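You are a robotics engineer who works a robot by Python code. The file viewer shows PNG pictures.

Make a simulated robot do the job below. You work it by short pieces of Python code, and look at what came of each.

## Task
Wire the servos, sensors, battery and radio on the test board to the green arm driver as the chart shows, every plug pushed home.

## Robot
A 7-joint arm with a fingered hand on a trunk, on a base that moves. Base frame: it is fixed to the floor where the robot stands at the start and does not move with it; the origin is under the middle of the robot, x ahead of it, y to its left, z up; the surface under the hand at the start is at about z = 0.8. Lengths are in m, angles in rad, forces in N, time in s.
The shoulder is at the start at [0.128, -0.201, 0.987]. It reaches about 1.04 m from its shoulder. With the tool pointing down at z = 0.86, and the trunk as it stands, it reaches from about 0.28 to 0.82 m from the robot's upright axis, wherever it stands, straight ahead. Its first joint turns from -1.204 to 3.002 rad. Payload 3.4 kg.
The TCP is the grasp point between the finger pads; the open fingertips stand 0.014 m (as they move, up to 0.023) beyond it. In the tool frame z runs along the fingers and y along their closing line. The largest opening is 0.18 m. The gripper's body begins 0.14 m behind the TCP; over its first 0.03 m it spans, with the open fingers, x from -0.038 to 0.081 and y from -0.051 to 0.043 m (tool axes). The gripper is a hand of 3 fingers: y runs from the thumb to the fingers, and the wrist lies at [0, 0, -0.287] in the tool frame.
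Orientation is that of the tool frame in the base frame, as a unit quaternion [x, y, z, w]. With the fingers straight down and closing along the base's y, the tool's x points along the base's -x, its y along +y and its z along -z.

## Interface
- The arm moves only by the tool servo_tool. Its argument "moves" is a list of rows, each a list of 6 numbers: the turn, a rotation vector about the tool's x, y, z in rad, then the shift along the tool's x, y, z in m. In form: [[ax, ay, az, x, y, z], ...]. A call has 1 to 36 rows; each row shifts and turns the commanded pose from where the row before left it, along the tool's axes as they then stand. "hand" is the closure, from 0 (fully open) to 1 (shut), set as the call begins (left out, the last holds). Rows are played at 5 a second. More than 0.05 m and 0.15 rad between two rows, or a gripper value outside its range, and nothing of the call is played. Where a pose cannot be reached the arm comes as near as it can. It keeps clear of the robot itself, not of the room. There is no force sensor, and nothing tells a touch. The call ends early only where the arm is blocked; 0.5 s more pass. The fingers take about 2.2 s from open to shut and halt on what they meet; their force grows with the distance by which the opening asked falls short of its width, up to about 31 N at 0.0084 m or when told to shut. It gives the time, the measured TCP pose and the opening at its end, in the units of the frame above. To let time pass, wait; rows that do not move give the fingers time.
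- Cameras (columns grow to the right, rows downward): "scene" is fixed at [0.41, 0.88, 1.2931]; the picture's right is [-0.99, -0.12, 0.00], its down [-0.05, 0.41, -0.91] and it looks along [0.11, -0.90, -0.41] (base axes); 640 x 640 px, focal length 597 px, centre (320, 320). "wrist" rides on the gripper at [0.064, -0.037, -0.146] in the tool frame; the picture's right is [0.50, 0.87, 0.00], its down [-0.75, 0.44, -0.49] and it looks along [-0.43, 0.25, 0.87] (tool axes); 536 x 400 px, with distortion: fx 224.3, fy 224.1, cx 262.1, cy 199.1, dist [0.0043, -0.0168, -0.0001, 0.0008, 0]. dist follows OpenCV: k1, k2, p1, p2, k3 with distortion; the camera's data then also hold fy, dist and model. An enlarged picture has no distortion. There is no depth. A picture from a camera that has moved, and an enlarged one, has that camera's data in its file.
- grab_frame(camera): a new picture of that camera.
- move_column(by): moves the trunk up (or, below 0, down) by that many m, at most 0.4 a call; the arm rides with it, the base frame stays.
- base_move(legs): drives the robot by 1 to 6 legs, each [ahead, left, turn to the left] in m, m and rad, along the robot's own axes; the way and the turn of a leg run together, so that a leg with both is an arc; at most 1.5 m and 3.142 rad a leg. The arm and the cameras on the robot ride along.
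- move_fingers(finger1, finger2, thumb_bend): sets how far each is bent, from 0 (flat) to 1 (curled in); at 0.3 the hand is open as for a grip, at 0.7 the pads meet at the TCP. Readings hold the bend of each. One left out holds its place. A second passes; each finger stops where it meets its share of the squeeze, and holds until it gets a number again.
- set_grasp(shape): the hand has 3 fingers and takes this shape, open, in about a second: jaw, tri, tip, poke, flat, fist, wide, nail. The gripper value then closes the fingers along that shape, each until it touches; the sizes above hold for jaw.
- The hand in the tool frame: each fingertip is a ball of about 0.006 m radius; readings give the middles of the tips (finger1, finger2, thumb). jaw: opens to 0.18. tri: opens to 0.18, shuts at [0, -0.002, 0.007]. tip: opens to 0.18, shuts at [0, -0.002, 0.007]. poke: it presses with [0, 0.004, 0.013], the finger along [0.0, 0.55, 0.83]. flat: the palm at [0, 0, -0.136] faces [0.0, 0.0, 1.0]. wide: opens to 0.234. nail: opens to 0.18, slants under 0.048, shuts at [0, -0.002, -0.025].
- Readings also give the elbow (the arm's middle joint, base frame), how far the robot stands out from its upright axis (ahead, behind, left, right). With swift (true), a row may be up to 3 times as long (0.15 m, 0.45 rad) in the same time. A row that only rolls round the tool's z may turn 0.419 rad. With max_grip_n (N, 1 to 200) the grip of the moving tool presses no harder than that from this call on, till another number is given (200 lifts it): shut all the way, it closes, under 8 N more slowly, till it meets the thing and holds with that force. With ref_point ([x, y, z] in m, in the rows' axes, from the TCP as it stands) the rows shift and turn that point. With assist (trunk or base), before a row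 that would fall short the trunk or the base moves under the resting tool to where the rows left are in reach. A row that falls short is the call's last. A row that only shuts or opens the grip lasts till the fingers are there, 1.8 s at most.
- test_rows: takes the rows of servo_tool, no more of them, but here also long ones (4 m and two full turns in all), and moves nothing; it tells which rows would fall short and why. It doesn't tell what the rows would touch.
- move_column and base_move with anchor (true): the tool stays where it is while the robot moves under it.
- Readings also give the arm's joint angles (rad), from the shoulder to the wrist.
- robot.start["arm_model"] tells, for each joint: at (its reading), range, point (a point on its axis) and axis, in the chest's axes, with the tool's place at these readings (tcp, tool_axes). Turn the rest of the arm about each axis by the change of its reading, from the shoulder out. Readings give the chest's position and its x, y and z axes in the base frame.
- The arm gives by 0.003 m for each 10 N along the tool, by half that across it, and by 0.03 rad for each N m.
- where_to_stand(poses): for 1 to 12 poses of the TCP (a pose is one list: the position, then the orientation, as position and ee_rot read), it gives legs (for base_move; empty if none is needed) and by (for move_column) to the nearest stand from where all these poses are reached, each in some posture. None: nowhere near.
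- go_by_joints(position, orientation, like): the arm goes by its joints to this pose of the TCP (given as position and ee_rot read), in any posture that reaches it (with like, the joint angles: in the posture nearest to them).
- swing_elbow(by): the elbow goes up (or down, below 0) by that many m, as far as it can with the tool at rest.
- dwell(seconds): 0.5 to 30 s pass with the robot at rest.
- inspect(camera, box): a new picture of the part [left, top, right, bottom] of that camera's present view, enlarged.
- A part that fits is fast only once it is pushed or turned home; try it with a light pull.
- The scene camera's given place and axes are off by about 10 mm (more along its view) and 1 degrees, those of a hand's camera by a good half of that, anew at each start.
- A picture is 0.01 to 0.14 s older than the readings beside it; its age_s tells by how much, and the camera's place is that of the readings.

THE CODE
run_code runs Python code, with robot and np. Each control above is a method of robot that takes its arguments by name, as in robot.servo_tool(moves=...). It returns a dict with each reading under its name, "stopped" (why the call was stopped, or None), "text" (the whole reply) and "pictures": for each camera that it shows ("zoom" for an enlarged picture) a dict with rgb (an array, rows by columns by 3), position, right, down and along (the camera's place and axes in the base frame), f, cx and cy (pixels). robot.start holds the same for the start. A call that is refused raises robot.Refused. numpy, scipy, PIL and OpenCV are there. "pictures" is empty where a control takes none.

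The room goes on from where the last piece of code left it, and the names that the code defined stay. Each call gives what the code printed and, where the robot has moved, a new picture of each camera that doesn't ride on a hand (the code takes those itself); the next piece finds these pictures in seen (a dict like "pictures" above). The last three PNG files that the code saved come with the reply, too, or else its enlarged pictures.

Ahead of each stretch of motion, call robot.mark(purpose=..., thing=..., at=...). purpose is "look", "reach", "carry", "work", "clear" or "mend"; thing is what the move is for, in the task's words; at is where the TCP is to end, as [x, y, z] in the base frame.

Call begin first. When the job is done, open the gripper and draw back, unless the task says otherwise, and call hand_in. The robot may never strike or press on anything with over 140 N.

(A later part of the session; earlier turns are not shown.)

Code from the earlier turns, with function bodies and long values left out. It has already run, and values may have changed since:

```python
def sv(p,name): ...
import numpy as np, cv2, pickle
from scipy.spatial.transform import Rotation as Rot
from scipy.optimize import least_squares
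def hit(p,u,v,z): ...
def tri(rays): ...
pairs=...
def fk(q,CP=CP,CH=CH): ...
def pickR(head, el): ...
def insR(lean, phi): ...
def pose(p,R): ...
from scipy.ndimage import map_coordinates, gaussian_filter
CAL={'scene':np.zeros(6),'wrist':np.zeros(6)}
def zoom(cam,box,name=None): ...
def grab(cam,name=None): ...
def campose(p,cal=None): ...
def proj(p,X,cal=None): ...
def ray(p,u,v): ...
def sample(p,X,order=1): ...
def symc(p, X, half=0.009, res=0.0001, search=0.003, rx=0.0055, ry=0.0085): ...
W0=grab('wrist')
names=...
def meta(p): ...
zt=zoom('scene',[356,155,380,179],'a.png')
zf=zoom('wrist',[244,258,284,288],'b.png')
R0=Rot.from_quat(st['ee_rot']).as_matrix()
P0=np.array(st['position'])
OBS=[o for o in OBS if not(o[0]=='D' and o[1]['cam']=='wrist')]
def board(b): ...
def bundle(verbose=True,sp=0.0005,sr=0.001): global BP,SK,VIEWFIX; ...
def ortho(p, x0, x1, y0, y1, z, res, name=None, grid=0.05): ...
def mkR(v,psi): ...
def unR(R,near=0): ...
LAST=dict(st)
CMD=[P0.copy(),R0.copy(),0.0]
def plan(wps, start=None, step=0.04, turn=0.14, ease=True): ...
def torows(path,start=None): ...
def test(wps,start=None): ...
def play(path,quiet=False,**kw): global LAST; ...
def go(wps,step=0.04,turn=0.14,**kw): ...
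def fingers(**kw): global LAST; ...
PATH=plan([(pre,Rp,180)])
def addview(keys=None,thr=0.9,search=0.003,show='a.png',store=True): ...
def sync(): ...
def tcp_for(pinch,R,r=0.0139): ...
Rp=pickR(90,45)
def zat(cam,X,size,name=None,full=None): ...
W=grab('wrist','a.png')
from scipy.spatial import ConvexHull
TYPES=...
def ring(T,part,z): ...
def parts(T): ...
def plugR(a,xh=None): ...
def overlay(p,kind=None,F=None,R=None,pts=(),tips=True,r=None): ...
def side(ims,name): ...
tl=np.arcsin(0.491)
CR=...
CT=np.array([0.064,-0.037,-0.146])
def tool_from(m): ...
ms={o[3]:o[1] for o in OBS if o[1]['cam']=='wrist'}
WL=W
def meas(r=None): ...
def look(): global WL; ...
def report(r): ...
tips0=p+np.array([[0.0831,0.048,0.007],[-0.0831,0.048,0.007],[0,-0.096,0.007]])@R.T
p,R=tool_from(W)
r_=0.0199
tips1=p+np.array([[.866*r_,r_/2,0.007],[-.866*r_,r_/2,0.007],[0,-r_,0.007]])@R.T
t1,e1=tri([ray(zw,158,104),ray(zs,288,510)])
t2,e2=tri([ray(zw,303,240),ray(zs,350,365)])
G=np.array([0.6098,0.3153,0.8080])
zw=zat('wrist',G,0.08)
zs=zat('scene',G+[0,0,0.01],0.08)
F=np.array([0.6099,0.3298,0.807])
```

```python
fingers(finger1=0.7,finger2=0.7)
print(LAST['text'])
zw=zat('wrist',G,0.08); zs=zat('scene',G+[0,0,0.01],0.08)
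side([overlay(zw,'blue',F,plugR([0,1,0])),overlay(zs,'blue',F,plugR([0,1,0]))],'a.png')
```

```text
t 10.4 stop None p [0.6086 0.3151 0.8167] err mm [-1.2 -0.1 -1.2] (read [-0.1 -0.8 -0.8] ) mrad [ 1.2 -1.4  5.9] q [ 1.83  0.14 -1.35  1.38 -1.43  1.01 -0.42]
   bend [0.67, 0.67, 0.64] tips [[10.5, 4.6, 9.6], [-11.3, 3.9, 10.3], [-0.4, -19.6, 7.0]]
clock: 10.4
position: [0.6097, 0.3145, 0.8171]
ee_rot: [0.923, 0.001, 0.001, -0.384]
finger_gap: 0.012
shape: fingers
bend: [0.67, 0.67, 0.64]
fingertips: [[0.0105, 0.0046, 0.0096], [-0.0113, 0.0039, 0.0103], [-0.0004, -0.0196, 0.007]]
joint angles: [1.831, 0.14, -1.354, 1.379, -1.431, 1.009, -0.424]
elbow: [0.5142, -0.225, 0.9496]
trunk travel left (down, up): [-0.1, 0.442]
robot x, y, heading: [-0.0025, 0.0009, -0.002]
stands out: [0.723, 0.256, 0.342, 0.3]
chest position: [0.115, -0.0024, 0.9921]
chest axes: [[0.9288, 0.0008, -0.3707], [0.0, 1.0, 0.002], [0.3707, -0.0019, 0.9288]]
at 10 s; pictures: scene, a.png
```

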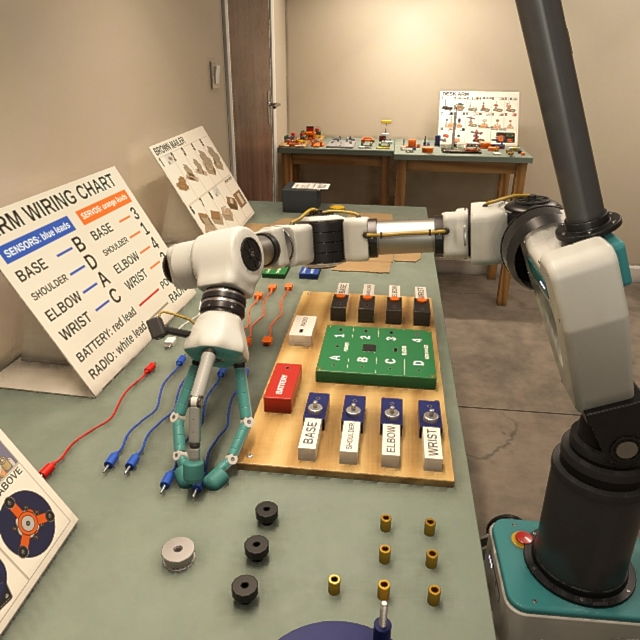

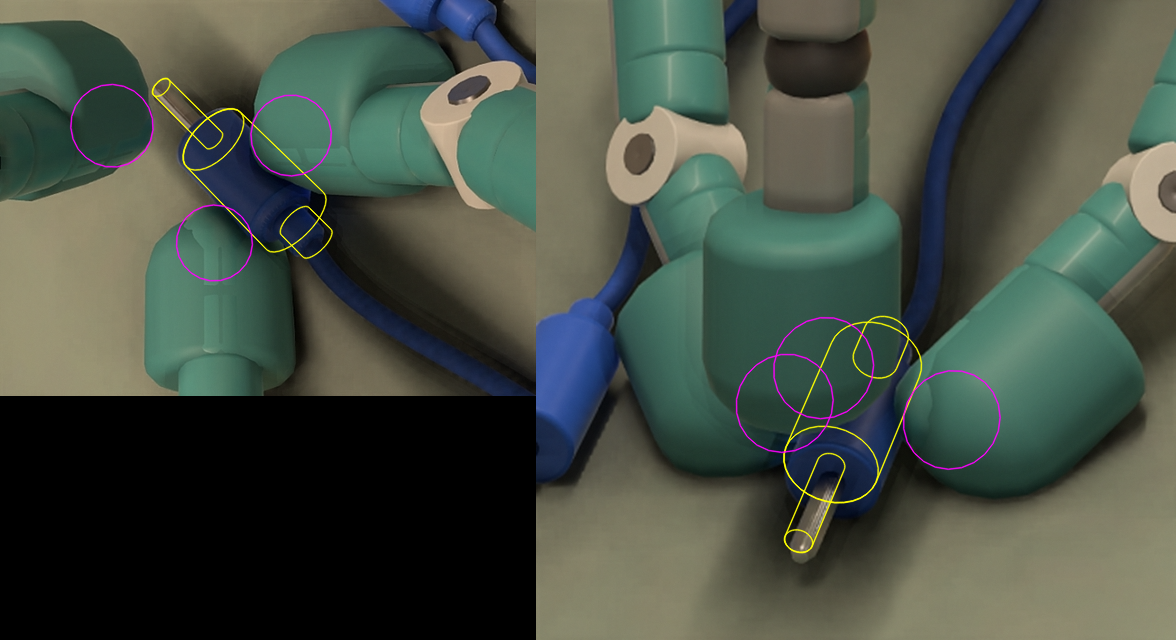

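```python
robot.mark(purpose='carry',thing='blue lead, first plug',at=(SK['nBASE']+[0,0,0.03]).tolist())
sync()
go([(CMD[0]+[0,-0.005,0.045],Rp)],step=0.02)
def tipsW():
    P,R=meas(); return P+np.array(LAST['fingertips'])@R.T
def pinch(): return tipsW()[:2].mean(0)
X=pinch()
zw=zat('wrist',X,0.08); zs=zat('scene',X,0.08)
F=X+[0,0.0145,0]
side([overlay(zw,'blue',F,plugR([0,1,0])),overlay(zs,'blue',F,plugR([0,1,0]))],'a.png')
```

```text
t 11.7 stop None p [0.6083 0.3094 0.8619] err mm [-0.3 -0.7  0.2] (read [ 0.6  0.3 -0.3] ) mrad [-0.1  1.8 -6.8] q [ 1.89  0.14 -1.32  1.38 -1.4   1.06 -0.39]
   bend [0.67, 0.67, 0.64] tips [[10.5, 4.6, 9.6], [-10.2, 5.4, 10.6], [-0.4, -19.6, 7.0]]
at 12 s; pictures: scene, a.png
```

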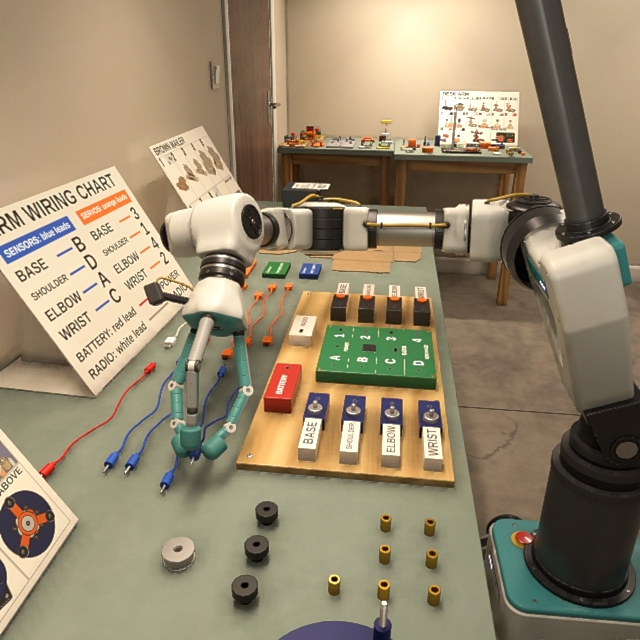

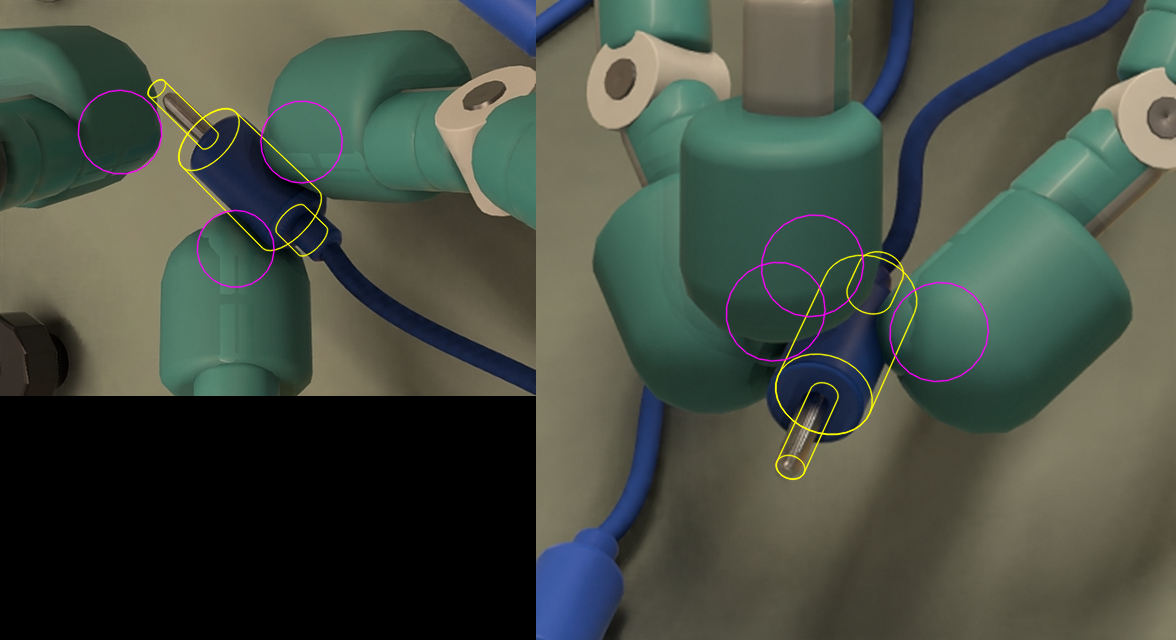

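```python
def classes(rgb,kind):
    f=cv2.GaussianBlur(rgb.astype(np.float32),(0,0),1.0)+4; R_,G_,B_=f[...,0],f[...,1],f[...,2]; S=R_+G_+B_
    sg=lambda x:1/(1+np.exp(-np.clip(x,-30,30)))
    if kind=='blue': s=sg(((B_-np.maximum(R_,G_))/S-0.06)/0.02)
    elif kind=='orange': s=sg(((R_-G_)/S-0.22)/0.03)*sg((G_/R_-0.24)/0.02)
    elif kind=='red': s=sg(((R_-G_)/S-0.25)/0.04)
    else: s=sg((B_/R_-0.70)/0.02)*sg((R_/G_-1.04)/0.015)*sg((S-330)/25)
    fin=sg(((G_-R_)/S-0.06)/0.012)*sg((B_/G_-0.72)/0.03)*(1-s)
    return f,s,fin
def contour(p,T,F,R):
    out=[]; PR=parts(T); hulls={}
    for k,(a,b) in PR.items():
        Lc=np.r_[a,b]; U=proj(p,F+Lc@R.T); hv=ConvexHull(U).vertices; hulls[k]=(Lc[hv],U[hv])
    for k,(Lc,U) in hulls.items():
        n=len(U); acc=0
        for i in range(n):
            j=(i+1)%n; d=U[j]-U[i]; l=np.linalg.norm(d); nr=np.array([d[1],-d[0]])/max(l,1e-9); t=acc
            while t<l:
                uv=U[i]+d*t/l
                if not any(cv2.pointPolygonTest(hulls[o][1].astype(np.float32),tuple(map(float,uv)),True)>-3 for o in hulls if o!=k):
                    Lp=Lc[i]+(Lc[j]-Lc[i])*t/l
                    if not(k=='c' and Lp[2]<-T['L']-0.0045): out.append((k,Lp,uv,nr))
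                t+=5
            acc=t-l
    return out
def fitplug(pics,kind,F,R,prior=None,clicks=(),iters=(2.5,2,1.5,1,.7,.5,.5),nose=True):
    T=TYPES[kind]; C=[classes(p['rgb'],kind) for p in pics]; F0,R0_=F.copy(),R.copy()
    for w in iters:
        D=[]
        for p,(f,s,fin) in zip(pics,C):
            ppm=p['f']/np.linalg.norm(F-campose(p)[0])*1e-3; n=int(w*ppm)+1; m=max(3,int(0.5*ppm)); ts=np.arange(-n-m,n+m+1)
            L_=[];Q=[];N=[];Wt=[];One=[]
            for k,Lp,uv,nr in contour(p,T,F,R):
                pts=uv[None]+ts[:,None]*nr-0.5
                if pts.min()<1 or pts[:,0].max()>s.shape[1]-2 or pts[:,1].max()>s.shape[0]-2: continue
                g=lambda im:map_coordinates(im,[pts[:,1],pts[:,0]],order=1)
                ss,ff=g(s),g(fin); ker=np.r_[-np.ones(m),0,np.ones(m)]/m
                col=np.stack([g(f[...,c]) for c in range(3)],-1); lc=np.log(col); ge=np.linalg.norm(np.gradient(lc,axis=0),axis=1)
                if k!='n':
                    sc=np.convolve(ss,ker,'valid'); i=np.argmax(sc-0.1*np.abs(ts[m:-m])/n)
                    if sc[i]<0.55: continue
                    i+=m; a=max(0,i-2); i2=a+np.argmax(ge[a:i+3]); one=ff[i+1:i+m+3].max()>0.5; wt=1 if k=='b' else .5
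                else:
                    if not nose or w>1.01: continue
                    sc=ge[m:-m]*(1-0.3*np.abs(ts[m:-m])/n); i2=np.argmax(sc)+m
                    if ge[i2]<0.04 or ff[max(0,i2-m):i2].max()>0.5: continue
                    one=False; wt=0.6 if Lp[2]<T['nl']-0.002 else 0.3
                L_.append(Lp);Q.append(uv+ts[i2]*nr);N.append(nr);Wt.append(wt/ppm);One.append(one)
            if L_: D.append((p,np.array(L_),np.array(Q),np.array(N),np.array(Wt),np.array(One)))
        def up(x): return F+x[:3]*1e-3,Rot.from_rotvec(x[3:]*0.05).as_matrix()@R
        def res(x):
            F2,R2=up(x); out=[]
            for p,L_,Q,N,Wt,One in D:
                e=((Q-proj(p,F2+L_@R2.T))*N).sum(1)*Wt; e=np.where(One,np.maximum(e,0),e)/0.2; out.append(np.sign(e)*np.sqrt(np.log1p(e*e*(0.6/w)**2))*w/0.6)
            for p,Lp,uv in clicks: out.append((proj(p,F2+R2@np.array(Lp))-uv)/p['f']*np.linalg.norm(F-campose(p)[0])/0.00006)
            out.append((F2-F0)/0.004); out.append(Rot.from_matrix(R2@R0_.T).as_rotvec()/0.2)
            if T['round']: out.append([x[3:]@R[:,2]*10])
            if prior: out.append(prior(F2,R2))
            return np.concatenate(out)
        s_=least_squares(res,np.zeros(6)); F,R=up(s_.x)
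    return F,R,[int((~d[5]).sum()) for d in D]
def inhand(F,R):
    P,Rt=meas(); Ft=Rt.T@(F-P); a=Rt.T@R[:,2]; pn=np.array(LAST['fingertips'])[:2].mean(0); d=pn-Ft
    print('F tool',np.round(Ft*1e3,1),'phi',round(np.degrees(np.arctan2(-a[1],a[2])),1),'skew',round(np.degrees(np.arcsin(a[0])),1),'pinch in plug',np.round((Rt.T@R).T@d*1e3,1),'x axis',np.round(Rt.T@R[:,0],3))
    return Ft,Rt.T@R
F1,R1,n=fitplug([zw,zs],'blue',F,plugR([0,1,0])); print(F1,R1[:,2],n); HF,HR=inhand(F1,R1)
side([overlay(zw,'blue',F1,R1,tips=False),overlay(zs,'blue',F1,R1,tips=False)],'a.png')
ps=[pose([0.61,0.05,0.817],pickR(-90,40)),pose([0.735,0.03,0.817],pickR(-90,40)),pose([0.735,0.29,0.817],pickR(90,40)),pose([0.78,0.06,0.817],pickR(-90,40)),pose(SK['nWR']+[0,0,.02],insR(-90,35)),pose(SK['D']+[0,0,.02],insR(-90,35)),pose(SK['A']+[0,0,.02],insR(180,35)),pose(SK['nWR']+[0,0,.02],insR(180,35))]
print(robot.where_to_stand(poses=ps)['text']); print(robot.where_to_stand(poses=ps[:3]+ps[4:])['text'])
```

```text
[0.609  0.3293 0.8515] [-0.0211  0.9998  0.007 ] [32, 42]
F tool [ 0.6 -6.7 21.4] phi 45.4 skew -1.6 pinch in plug [  0.9  -0.2 -16.3] x axis [-1.     0.018 -0.021]
legs: [[0.0, 0.45, 0.0], [0.0, 0.0, 0.262]]
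by: -0.1
legs: [[0.0, 0.45, 0.0], [0.0, 0.0, 0.262]]
by: -0.1
at 12 s; pictures: scene, a.png
```

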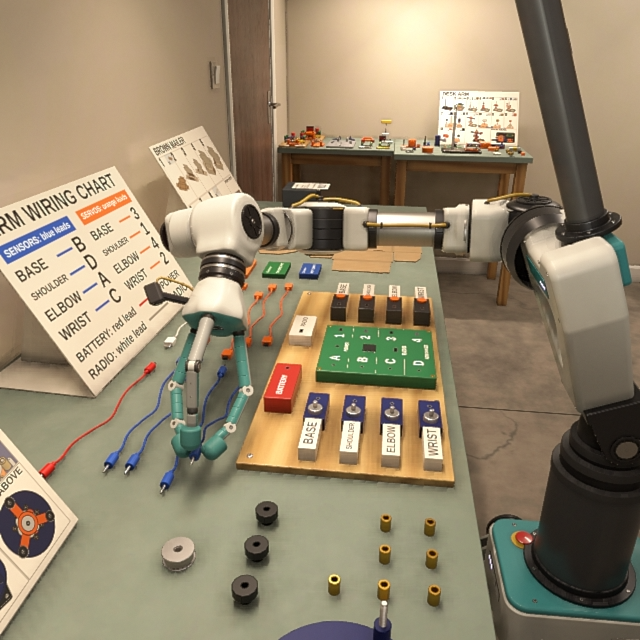

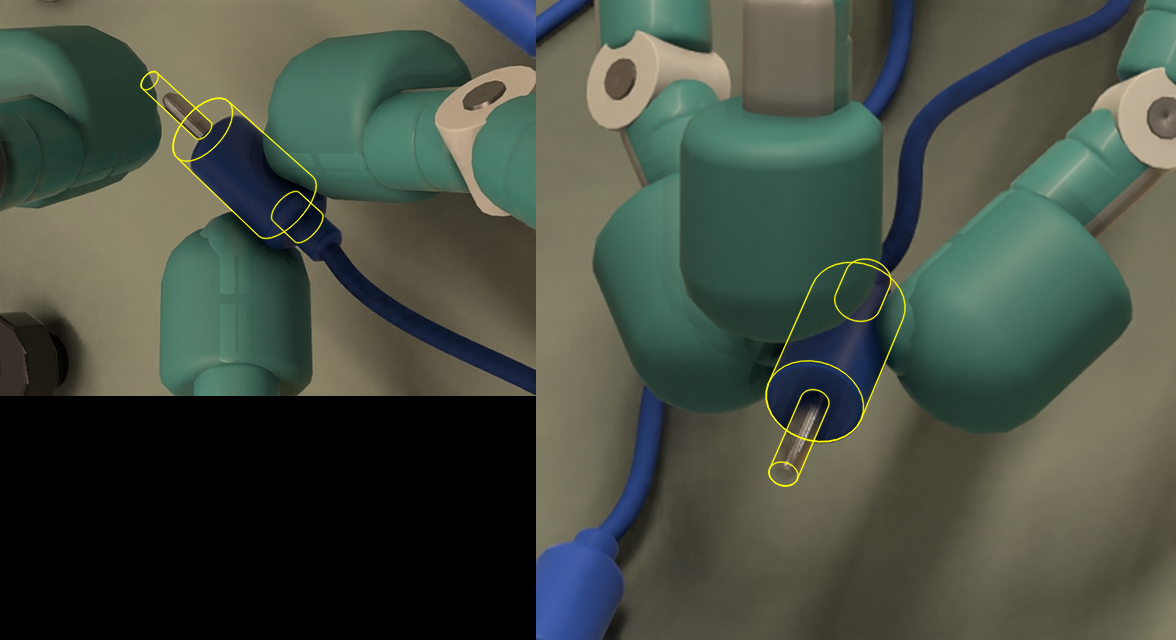

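```python
def fitplug(pics,kind,F,R,prior=None,clicks=(),iters=(2.0,1.5,1,.7,.5,.5),nose=True,slack=0.0008):
    # F,R are in the wrist camera's own world; scene pictures see it shifted by off
    T=TYPES[kind]; C=[classes(p['rgb'],kind) for p in pics]; F0,R0_=F.copy(),R.copy(); off=np.zeros(3)
    O=lambda p,o:o if p['cam']=='scene' else 0
    for w in ((None,) if clicks else ())+tuple(iters):
        D=[]
        for p,(f,s,fin) in zip(pics,C):
            if w is None: break
            ppm=p['f']/np.linalg.norm(F-campose(p)[0])*1e-3; n=int(w*ppm)+1; m=max(3,int(0.5*ppm)); ts=np.arange(-n-m,n+m+1)
            L_=[];Q=[];N=[];Wt=[];One=[]
            for k,Lp,uv,nr in contour(p,T,F+O(p,off),R):
                pts=uv[None]+ts[:,None]*nr-0.5
                if pts.min()<1 or pts[:,0].max()>s.shape[1]-2 or pts[:,1].max()>s.shape[0]-2: continue
                g=lambda im:map_coordinates(im,[pts[:,1],pts[:,0]],order=1)
                ss,ff=g(s),g(fin); ker=np.r_[-np.ones(m),0,np.ones(m)]/m
                col=np.stack([g(f[...,c]) for c in range(3)],-1); ge=np.linalg.norm(np.gradient(col,axis=0),axis=1)/col.mean()
                if k!='n':
                    sc=-np.correlate(ss,ker,'valid'); i=np.argmax(sc-0.1*np.abs(ts[m:-m])/n)
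                    if sc[i]<0.55: continue
                    i+=m; a=max(0,i-2); i2=a+np.argmax(ge[a:i+3]); one=ff[i+1:i+m+3].max()>0.5; wt=1 if k=='b' else .5
                else:
                    if not nose or w>0.71: continue
                    sc=ge[m:-m]*(1-0.3*np.abs(ts[m:-m])/n); i2=np.argmax(sc)+m
                    if ge[i2]<0.04 or ff[max(0,i2-m):i2].max()>0.5: continue
                    if T['round'] and Lp[2]>T['nl']-0.003: continue
                    one=False; wt=0.5
                L_.append(Lp);Q.append(uv+ts[i2]*nr);N.append(nr);Wt.append(wt/ppm);One.append(one)
            if L_: D.append((p,np.array(L_),np.array(Q),np.array(N),np.array(Wt),np.array(One)))
        def up(x): return F+x[:3]*1e-3,Rot.from_rotvec(x[3:6]*0.05).as_matrix()@R,off+x[6:]*1e-3
        def res(x):
            F2,R2,o2=up(x); out=[]
            for p,L_,Q,N,Wt,One in D:
                e=((Q-proj(p,F2+O(p,o2)+L_@R2.T))*N).sum(1)*Wt; e=np.where(One,np.maximum(e,0),e)/0.35; c=w/0.7; out.append(c*np.sign(e)*np.sqrt(np.log1p((e/c)**2)))
            for p,Lp,uv in clicks: out.append((proj(p,F2+O(p,o2)+R2@np.array(Lp))-uv)/p['f']*np.linalg.norm(F-campose(p)[0])/0.00015)
            out.append((F2-F0)/0.005); out.append(Rot.from_matrix(R2@R0_.T).as_rotvec()/0.2); out.append(o2/slack)
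            if T['round']: out.append([x[3:6]@R[:,2]*10])
            if prior: out.append(prior(F2,R2))
            return np.concatenate(out)
        s_=least_squares(res,np.zeros(9)); F,R,off=up(s_.x)
    return F,R,off,[int((~d[5]).sum()) for d in D]
def showfit(pics,kind,F,R,off,name='a.png',pts=(),tips=False): side([overlay(p,kind,F+(off if p['cam']=='scene' else 0),R,pts=pts,tips=tips) for p in pics],name)
print(tri([ray(zw,166,96),ray(zs,253,468)]))
tipL=[0,0,0.0135]
F1,R1,off,n=fitplug([zw,zs],'blue',F,plugR([0,1,0]),clicks=[(zw,tipL,(167,97)),(zs,tipL,(253,468))]); print(F1,R1[:,2],off,n); HF,HR=inhand(F1,R1)
showfit([zw,zs],'blue',F1,R1,off)
```

```text
(array([0.6087, 0.3401, 0.8502]), [np.float64(0.0004689766352407524), np.float64(0.00046897663524093284)])
[0.6083 0.3262 0.8498] [-0.025   0.9994  0.0234] [ 0.0014  0.0006 -0.0002] [48, 38]
F tool [-0.1 -3.3 20.4] phi 46.3 skew -1.8 pinch in plug [  0.2   1.7 -13.1] x axis [-0.999  0.024 -0.021]
at 12 s; pictures: a.png
```

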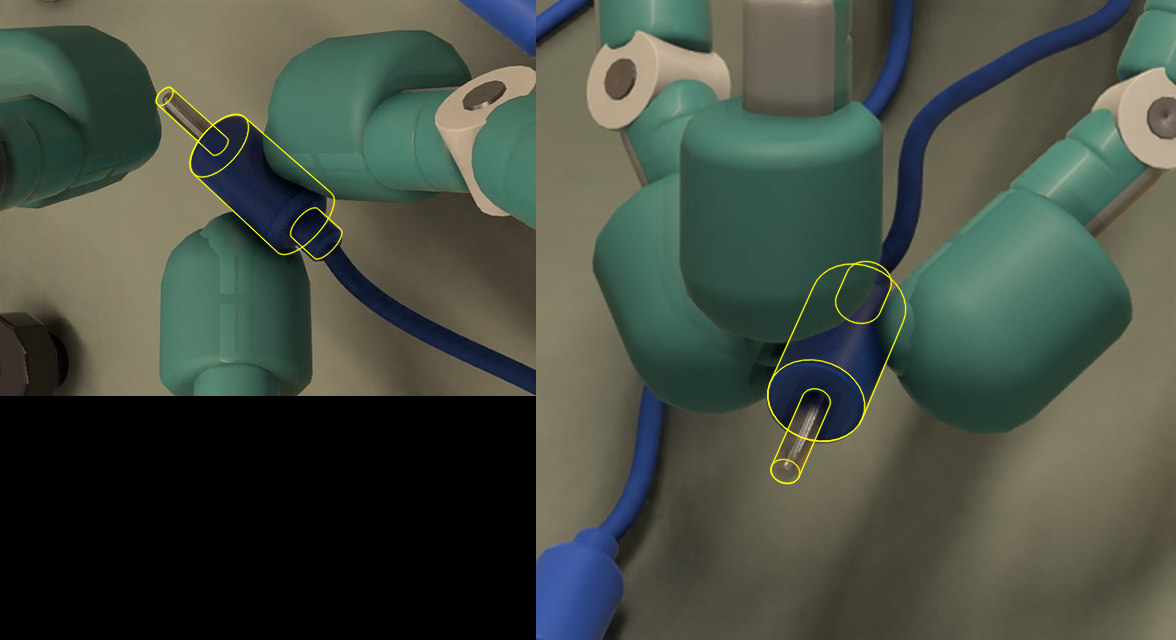

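```python
def held():
    P,Rt=meas(); return P+Rt@HF,Rt@HR
def remeasure(kind,size=0.07,clicks=None,name='a.png',iters=(2.0,1.5,1,.7,.5,.5),tips=False,pts=()):
    global zw,zs,HF,HR,FIT
    F,R=held(); c=F-0.003*R[:,2]
    zw=zat('wrist',c,size,full=WL); zs=zat('scene',c,size)
    F1,R1,off,n=fitplug([zw,zs],kind,F,R,iters=iters); print('off',np.round(off*1e3,1),n); HF,HR=inhand(F1,R1); FIT=(F1,R1,off)
    showfit([zw,zs],kind,F1,R1,off,name,tips=tips,pts=pts)
fingers(thumb_bend=0.70)
remeasure('blue')
```

```text
t 12.6 stop None p [0.6083 0.3093 0.862 ] err mm [-0.3 -0.8  0.3] (read [ 0.6  0.1 -0.2] ) mrad [-0.   1.7 -6.7] q [ 1.89  0.14 -1.32  1.38 -1.4   1.06 -0.39]
   bend [0.66, 0.68, 0.7] tips [[11.4, 5.0, 9.8], [-8.5, 4.2, 13.2], [0.5, -6.8, 6.8]]
off [ 0.1 -0.   0.2] [24, 34]
F tool [ 4.5 -3.  20.9] phi 32.2 skew 5.6 pinch in plug [  1.8  -1.4 -12.2] x axis [-0.995 -0.053  0.082]
at 13 s; pictures: scene, a.png
```

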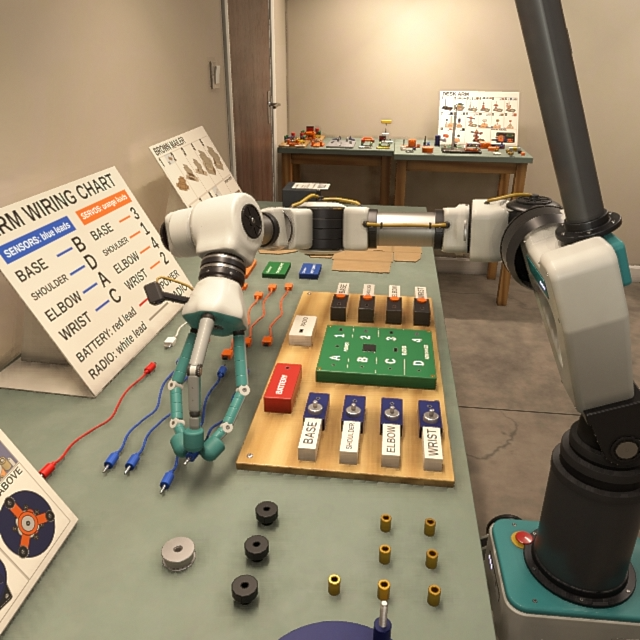

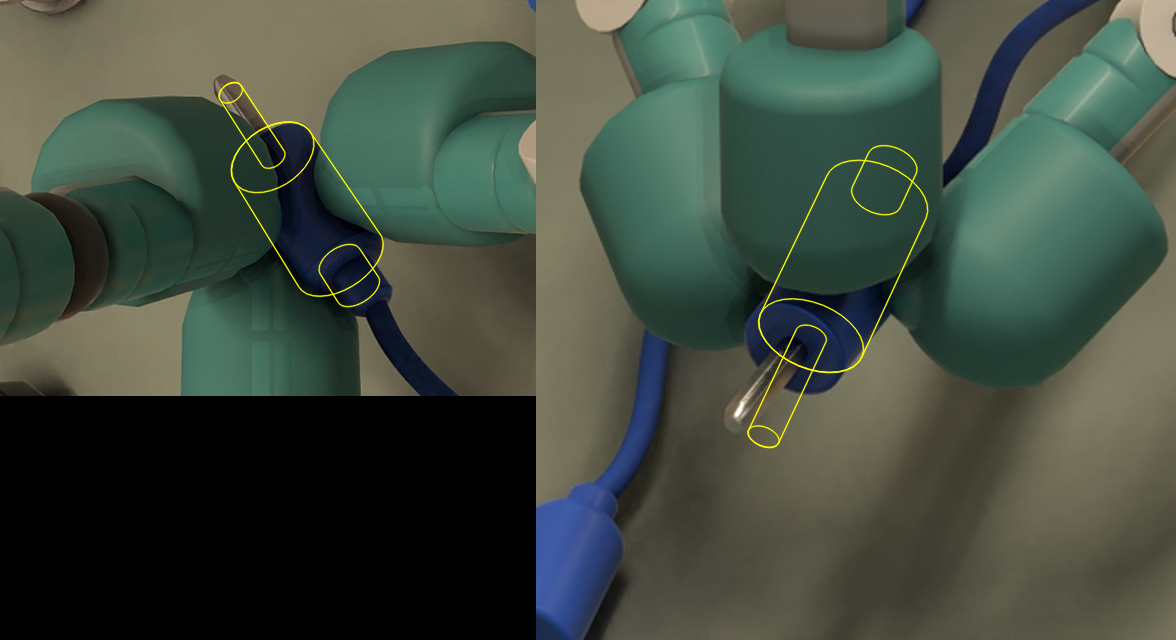

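```python
F,R=held()
F1,R1,off,n=fitplug([zw,zs],'blue',F,R,clicks=[(zw,tipL,(222,82)),(zs,tipL,(198,420)),(zs,[0,0,0],(261,347)),(zw,[0,0,-0.0255],(374,303))],iters=(.7,.5,.5)); print(F1,R1[:,2],off,n); HF,HR=inhand(F1,R1)
showfit([zw,zs],'blue',F1,R1,off,tips=True)
```

```text
[0.6128 0.3271 0.8486] [0.199 0.98  0.002] [0.0016 0.0003 0.0003] [28, 42]
F tool [ 4.4 -3.1 22.1] phi 45.1 skew 11.1 pinch in plug [  0.4   2.  -13.3] x axis [-0.981 -0.113  0.159]
at 13 s; pictures: a.png
```

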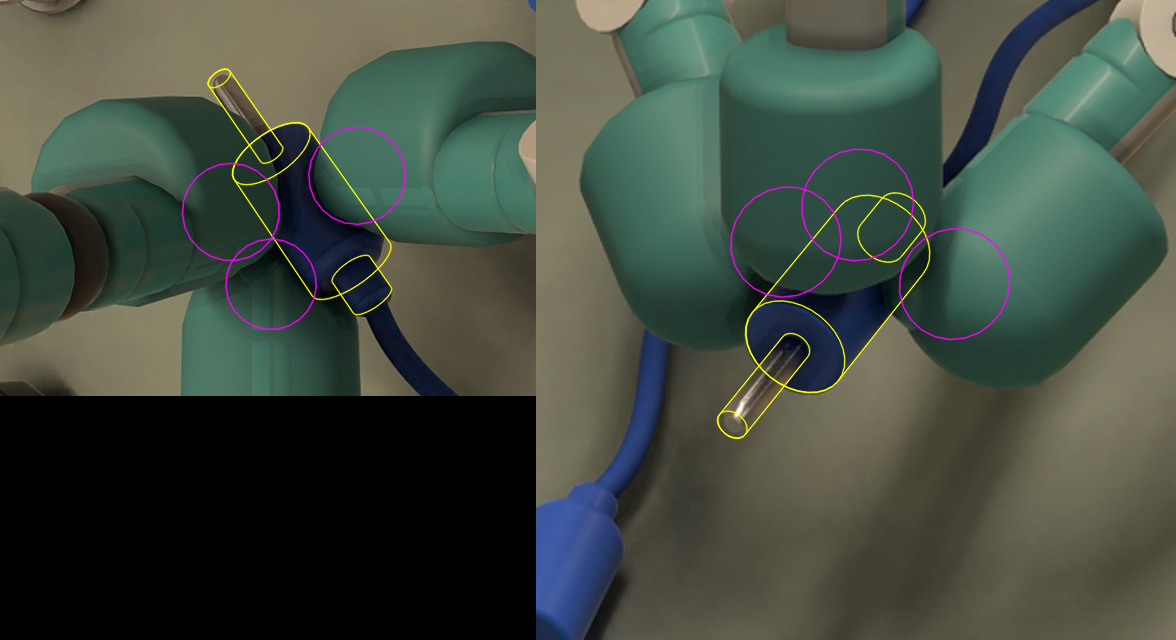

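```python
def ins_pose(Fw,lean,kind):
    # tool pose that stands the held plug upright with its front face at Fw
    Rn=insR(lean,40); a=Rn@HR[:,2]; ax=np.cross(a,[0,0,-1.]); ang=np.arctan2(np.linalg.norm(ax),-a[2])
    R=Rot.from_rotvec(ax/np.linalg.norm(ax)*ang).as_matrix()@Rn
    if not TYPES[kind]['round']:
        x=R@HR[:,0]; d=(np.pi/2+BP[2])-np.arctan2(x[1],x[0]); d=(d+np.pi/2)%np.pi-np.pi/2
        R=Rot.from_rotvec([0,0,d]).as_matrix()@R
    return np.asarray(Fw)-R@HF,R
sync()
tgt=SK['nBASE']; pI,RI=ins_pose(tgt+[0,0,0.014+0.008],180,'blue')
vm,_=unR(Rp,np.pi); vi,psi_i=unR(RI,1.5*np.pi); print(pI,np.degrees(psi_i),RI[:,2])
wps=[(np.array([0.545,0.235,0.915]),mkR((vm+vi)/2,(np.pi+psi_i)/2),225),(pI+[0,0,0.02],RI,270),(pI,RI)]
print(test(wps))
go(wps,step=0.03)
remeasure('blue',pts=[tgt],name='b.png'); g=addview(store=False,show='c.png')
```

```text
[0.4681 0.1557 0.8724] 274.12351166216786 [ 0.7076 -0.1419 -0.6922]
(6, 'every row is in reach')
t 16.9 stop None p [0.4699 0.1576 0.8709] err mm [ 1.8  1.8 -1.4] (read [ 0.9  1.1 -1. ] ) mrad [-2.3  1.8 -3.6] q [ 2.61 -0.22 -1.61  1.9  -1.62  1.73 -1.16]
   bend [0.66, 0.68, 0.7] tips [[12.3, 4.1, 10.7], [-8.5, 4.2, 13.2], [0.5, -6.8, 6.8]]
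off [ 0.2  0.  -0. ] [37, 5]
F tool [ 5.3 -4.2 19.1] phi 49.4 skew 12.6 pinch in plug [  0.9   0.  -11.5] x axis [-0.975 -0.134  0.178]
at 17 s; pictures: scene, b.png, c.png
```

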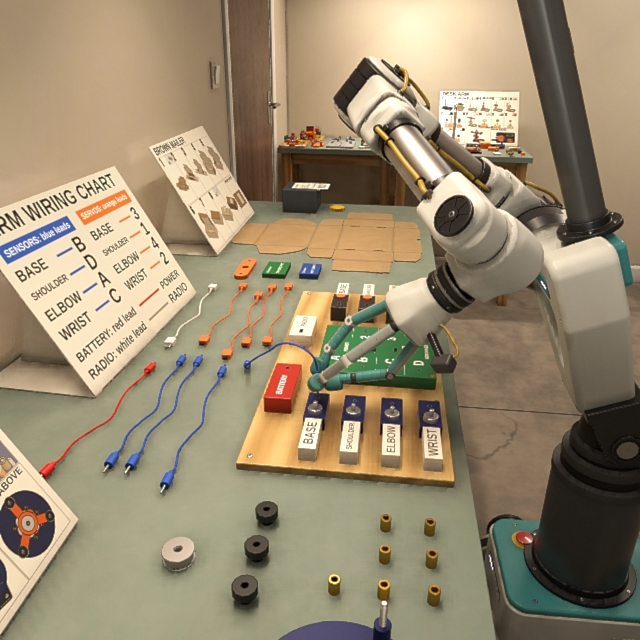

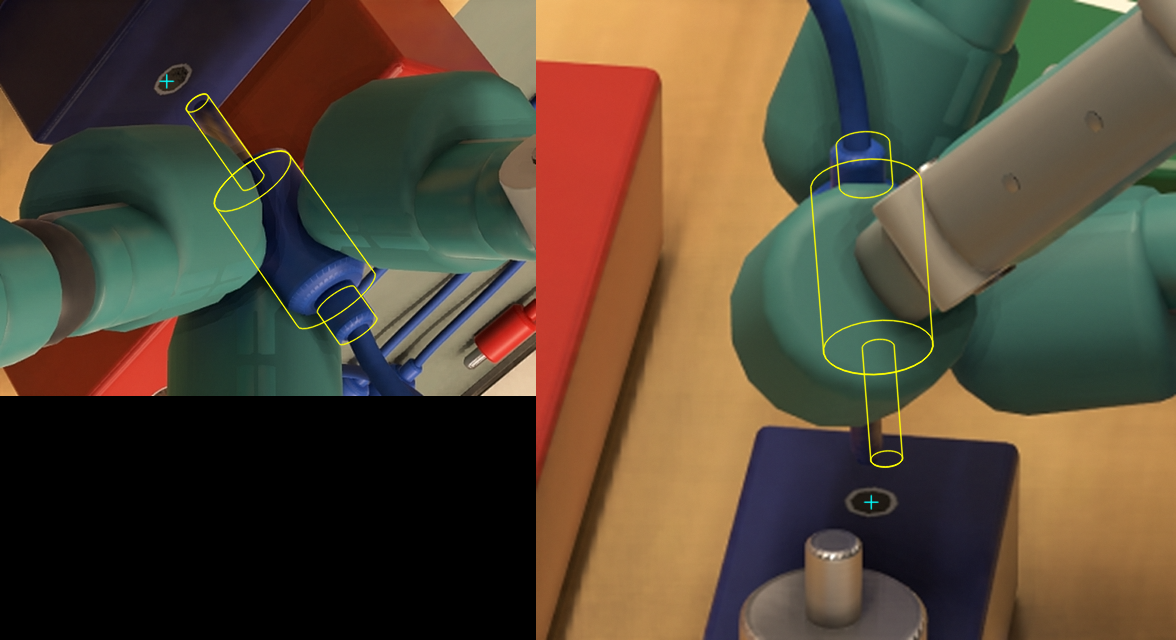

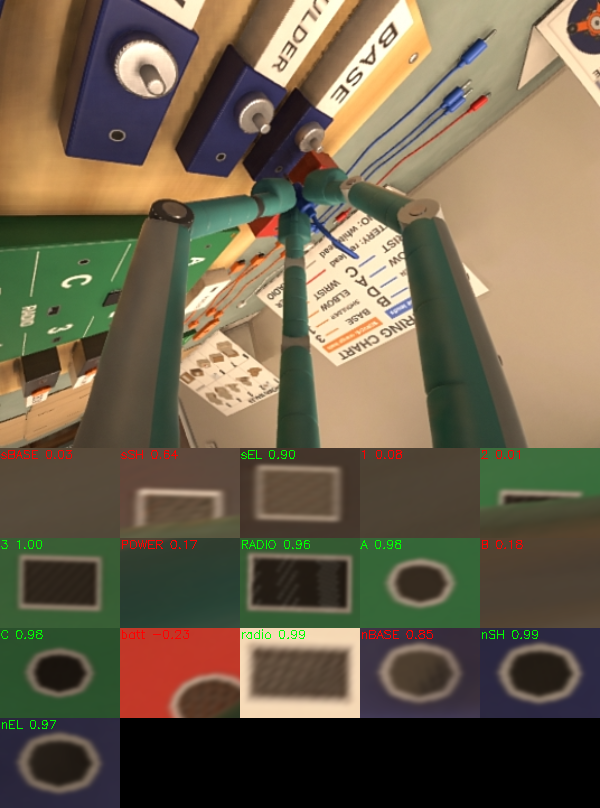

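```python
OBS.extend([o for o in g if o[0]!='sEL']); bundle(sp=0.0007,sr=0.002)
FIX=[None]
_campose=campose
def campose(p,cal=None):
    c=CAL[p['cam']] if cal is None else cal
    if cal is None and p['cam']=='wrist':
        c=c+FIXES.get(tuple(np.round(p['position'],4)),0)
    return _campose(p,c)
FIXES={}
def localize(g,verbose=True):
    if not g: print('no landmarks'); return
    def res(x):
        out=[(proj(m,SK[k],CAL['wrist']+x)-uv)/m['f']*np.linalg.norm(SK[k]-m['position'])/0.00015 for k,m,uv,_ in g]
        return np.concatenate(out+[x[:3]/0.0008,x[3:]/0.0025])
    s=least_squares(res,np.zeros(6),x_scale=0.001,loss='cauchy',f_scale=2.5); FIXES[tuple(np.round(g[0][1]['position'],4))]=s.x
    if verbose: print('fix',np.round(s.x*1e3,1),{o[0]:round(float(np.linalg.norm(e))*.15,2) for o,e in zip(g,s.fun[:-6].reshape(-1,2))})
def meas(r=None):
    o,R=campose(WL); c=CAL['wrist']; R=R@Rot.from_rotvec(c[3:]).as_matrix().T; o=o-R@c[:3]
    Rt=R@CR.T; return o-Rt@CT,Rt
localize(g)
F,R=held(); c=SK['nBASE']+[0,0,0.008]
zw=zat('wrist',c,0.04,full=WL); zs=zat('scene',c,0.035)
def gam(p,g=0.6): q=dict(p); q['rgb']=(255*(p['rgb']/255.)**g).astype(np.uint8); return q
side([overlay(gam(zw),pts=[tgt],tips=False),overlay(gam(zs),pts=[tgt],tips=False)],'a.png')
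```

```text
board [ 0.3995 -0.001  -0.0239  0.8344  0.8424  0.8324  0.8384  0.8344] sd [0.0003 0.0004 0.0015 0.0004 0.0005 0.0004 0.0004 0.0005]
scene [-0.0011  0.004   0.0068 -0.007   0.0219  0.0023] [0.0013 0.0008 0.0006 0.0007 0.0014 0.0008]
wrist [-0.0021  0.002  -0.0011 -0.0007  0.004   0.0022] [0.0004 0.0003 0.0005 0.0012 0.0016 0.0015]
rms 0.3397248754750891 worst [('POWER', 0, 'wrist', array([0.8, 0.1])), ('RADIO', 0, 'wrist', array([-0.6,  0.5])), ('C', 0, 'wrist', array([-0.7, -0.3])), ('D', 1, 'wrist', array([ 0.2, -0.7]))] anch [array([ 0.0895, -0.7371]), array([1.2101, 1.088 ]), array([-1.1119, -0.317 ]), array([ 0.0791, -0.5195]), array([ 0.3842, -0.3568]), array([0.3497, 1.0298])]
{0: array([ 0.0004, -0.    ,  0.0005,  0.    ,  0.0003, -0.0012]), 1: array([ 0.0001,  0.0001, -0.0001,  0.0001,  0.0004, -0.0019]), 2: array([-0.0004,  0.0001, -0.    , -0.0007, -0.0021,  0.0035]), 3: array([-0.0006,  0.    ,  0.0001,  0.0007,  0.0006,  0.0008])}
fix [-0.6 -0.   0.1  0.6  0.5  0.8] {'sEL': 0.05, '3': 0.03, 'RADIO': 0.08, 'A': 0.05, 'C': 0.05, 'radio': 0.04, 'nSH': 0.02, 'nEL': 0.07}
at 17 s; pictures: a.png
```

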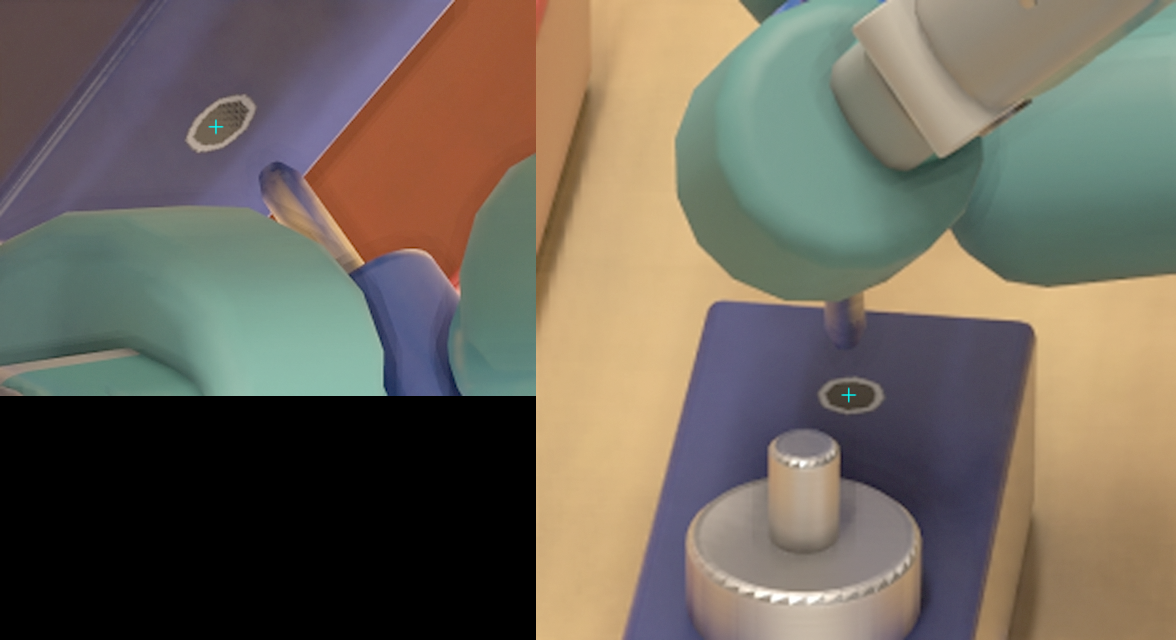

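```python
tgt=SK['nBASE']
t,e=tri([ray(zw,278,180),ray(zs,309,330)]); s_,e2=tri([ray(zw,221,123),ray(zs,315,395)]); print(t,e,s_,e2,tgt,(t-s_)*1e3)
zw2=zat('wrist',c+[0,0,0.012],0.07,full=WL); zs2=zat('scene',c+[0,0,0.012],0.07)
Ft=t+[0,0,0.0122]
F1,R1,off,n=fitplug([zw2,zs2],'blue',Ft,plugR([0,0,-1],[0,1,0]),clicks=[(zw,[0,0,0.0122],(278,180)),(zs,[0,0,0.0122],(309,330))],iters=(1,.7,.5,.5),slack=0.0002); print(F1,R1[:,2],off,n); HF,HR=inhand(F1,R1)
showfit([zw2,zs2],'blue',F1,R1,off)
```

```text
[0.4817 0.1582 0.8396] [np.float64(0.0001931174431011022), np.float64(0.00019311744310113535)] [0.4813 0.1572 0.8324] [np.float64(4.5848246728711096e-05), np.float64(4.5848246728613464e-05)] [0.4813 0.1571 0.8324] [0.4401 0.9849 7.1306]
[0.4821 0.1578 0.8517] [-0.0366  0.0427 -0.9984] [ 0.0001 -0.0001  0.0002] [30, 9]
F tool [ 4.3 -4.2 21.8] phi 47.2 skew 13.6 pinch in plug [  0.7  -1.6 -13.1] x axis [ 0.972  0.159 -0.174]
at 17 s; pictures: a.png
```

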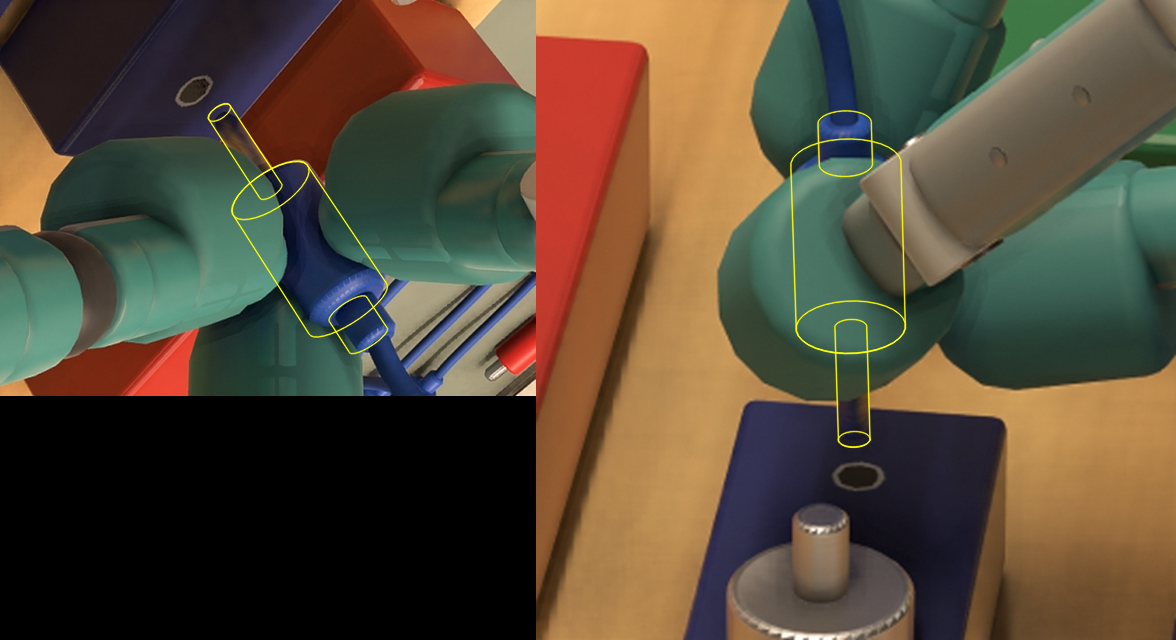

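```python
F1,R1,off,n=fitplug([zw2,zs2],'blue',Ft,plugR([0,0,-1],[0,1,0]),clicks=[(zw,[0,0,0.0122],(278,180)),(zs,[0,0,0.0122],(309,330)),(zw2,[0,0,-0.0255],(376,331)),(zs2,[0,0,-0.0255],(309,128))],iters=(),slack=0.0002); print(F1,R1[:,2],off,n); HF,HR=inhand(F1,R1)
robot.mark(purpose='work',thing='blue plug into BASE sensor',at=(meas()[0]-[0,0,0.019]).tolist())
sync()
def shift(d,n=None,**kw):
    d=np.array(d,float); n=n or max(1,int(np.ceil(np.linalg.norm(d)/0.004)))
    return play([(CMD[0]+d*(i+1)/n,CMD[1],CMD[2]) for i in range(n)],**kw)
shift([-0.0004,-0.001,-0.0045],2)
g=addview(store=False,show=None,thr=0.93); localize(g)
def sockview(k,size=0.04,h=0.008,name='a.png',g=0.6):
    global zw,zs
    c=SK[k]+[0,0,h]; zw=zat('wrist',c,size,full=WL); zs=zat('scene',c,size*0.875)
    side([overlay(gam(zw,g),pts=[SK[k]],tips=False),overlay(gam(zs,g),pts=[SK[k]],tips=False)],name)
sockview('nBASE'); print(meas()[0]-CMD[0])
```

```text
[0.4822 0.1582 0.8513] [-0.0244 -0.0126 -0.9996] [-0.     -0.0002  0.0003] []
F tool [ 4.8 -4.4 22.1] phi 46.5 skew 10.4 pinch in plug [ -0.4  -1.5 -13.5] x axis [ 0.983  0.12  -0.136]
t 17.9 stop None p [0.4693 0.1562 0.8655] err mm [ 0.  -0.1 -0.6] (read [0.5 0.4 0.6] ) mrad [-0.5 -0.1 -1.1] q [ 2.61 -0.22 -1.61  1.9  -1.62  1.73 -1.15]
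   bend [0.66, 0.68, 0.7] tips [[12.3, 4.1, 10.7], [-8.5, 4.2, 13.2], [0.5, -6.8, 6.8]]
fix [ 0.3  0.5  0.3  1.3  0.8 -0.4] {'sEL': 0.06, '3': 0.1, 'A': 0.04, 'C': 0.02, 'radio': 0.06, 'nSH': 0.02, 'nEL': 0.04}
[ 0.0005 -0.0001 -0.0002]
at 18 s; pictures: scene, a.png
```

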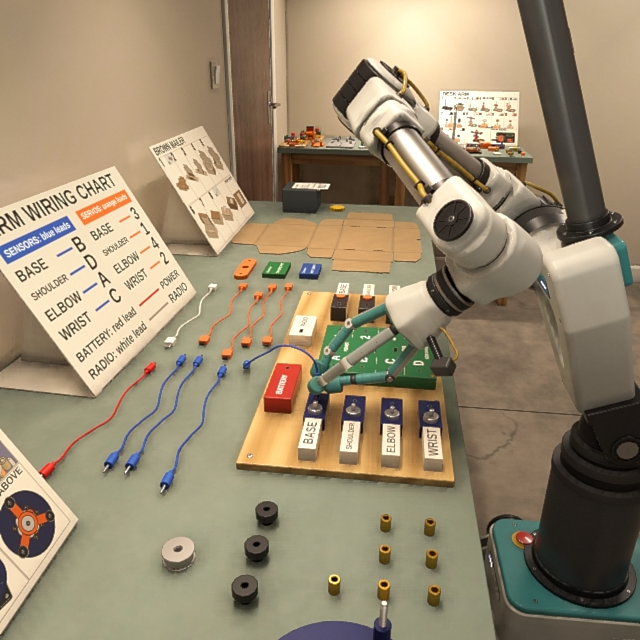

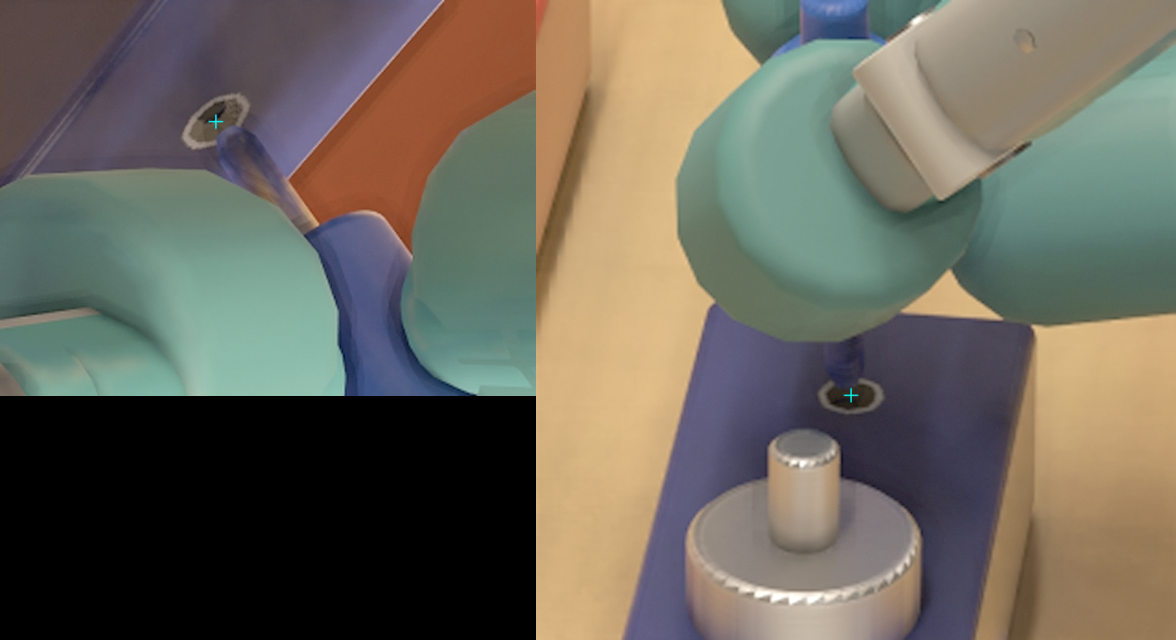

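```python
def loc(verbose=False):
    g=addview(store=False,show=None,thr=0.93); localize(g,verbose)
    p,R=meas(); print('  n',len(g),'true err mm',np.round((p-CMD[0])*1e3,1),'front above',np.round((held()[0]-tgt)*1e3,1))
play([(CMD[0]+[-0.0005,0,-0.001],CMD[1],CMD[2]),(CMD[0]+[-0.0005,0,-0.004],CMD[1],CMD[2]),(CMD[0]+[-0.0005,0,-0.008],CMD[1],CMD[2])])
loc(); sockview('nBASE')
```

```text
t 19.2 stop None p [0.4697 0.1543 0.8593] err mm [ 0.9 -2.   1.2] (read [ 0.4 -2.1  1.2] ) mrad [ 1.7 -3.2  5. ] q [ 2.6  -0.22 -1.62  1.91 -1.64  1.72 -1.13]
   bend [0.66, 0.67, 0.7] tips [[12.5, 7.0, 10.2], [-8.5, 4.2, 13.2], [0.5, -6.8, 6.8]]
  n 8 true err mm [-0.  -0.8  0.8] front above [ 0.  -0.6  7.2]
at 19 s; pictures: scene, a.png
```

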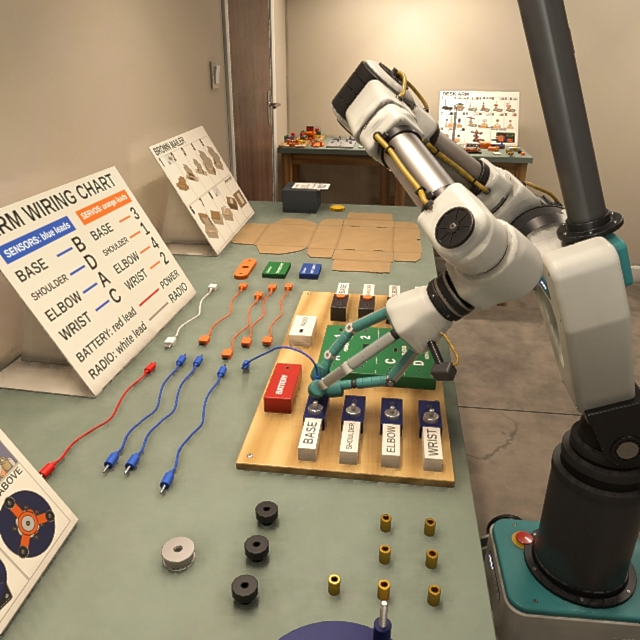

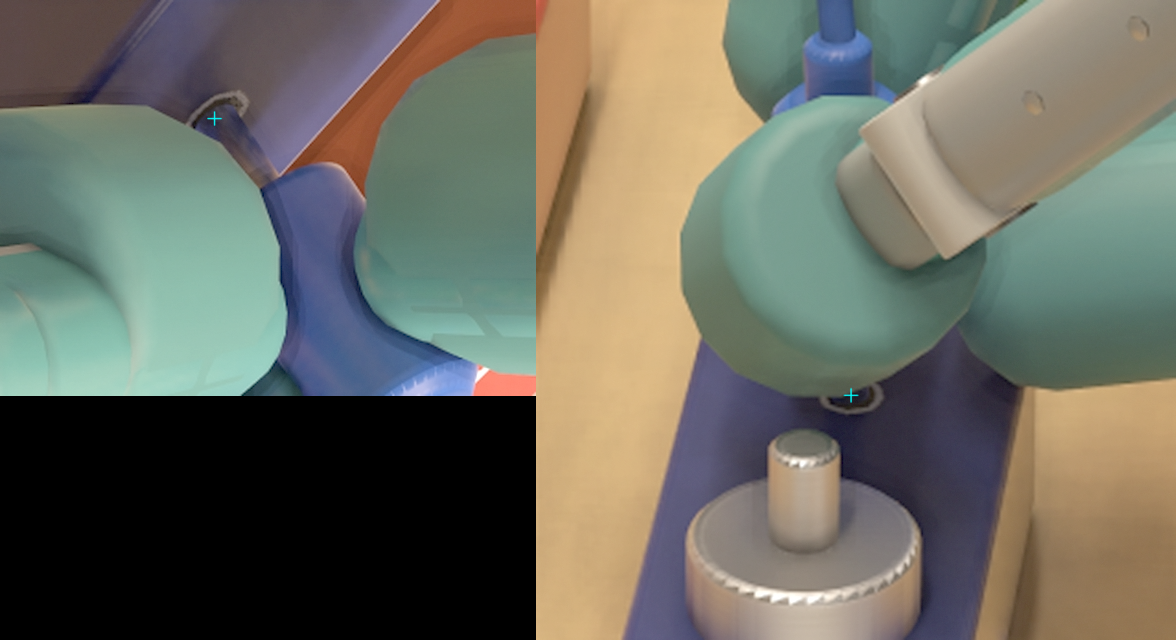

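```python
shift([0,0,-0.0085],3)
loc(); sockview('nBASE',size=0.06,h=0.012)
```

```text
t 20.3 stop None p [0.4684 0.1555 0.8524] err mm [-0.3 -0.8  2.8] (read [-1.7 -1.1  2.8] ) mrad [ 1.9 -3.3  6.1] q [ 2.59 -0.23 -1.63  1.92 -1.65  1.71 -1.12]
   bend [0.66, 0.67, 0.7] tips [[10.3, 7.1, 9.5], [-8.0, 4.8, 12.5], [0.5, -6.8, 6.8]]
  n 7 true err mm [-0.4 -0.7  2.6] front above [-0.4 -0.4  0.5]
at 20 s; pictures: scene, a.png
```

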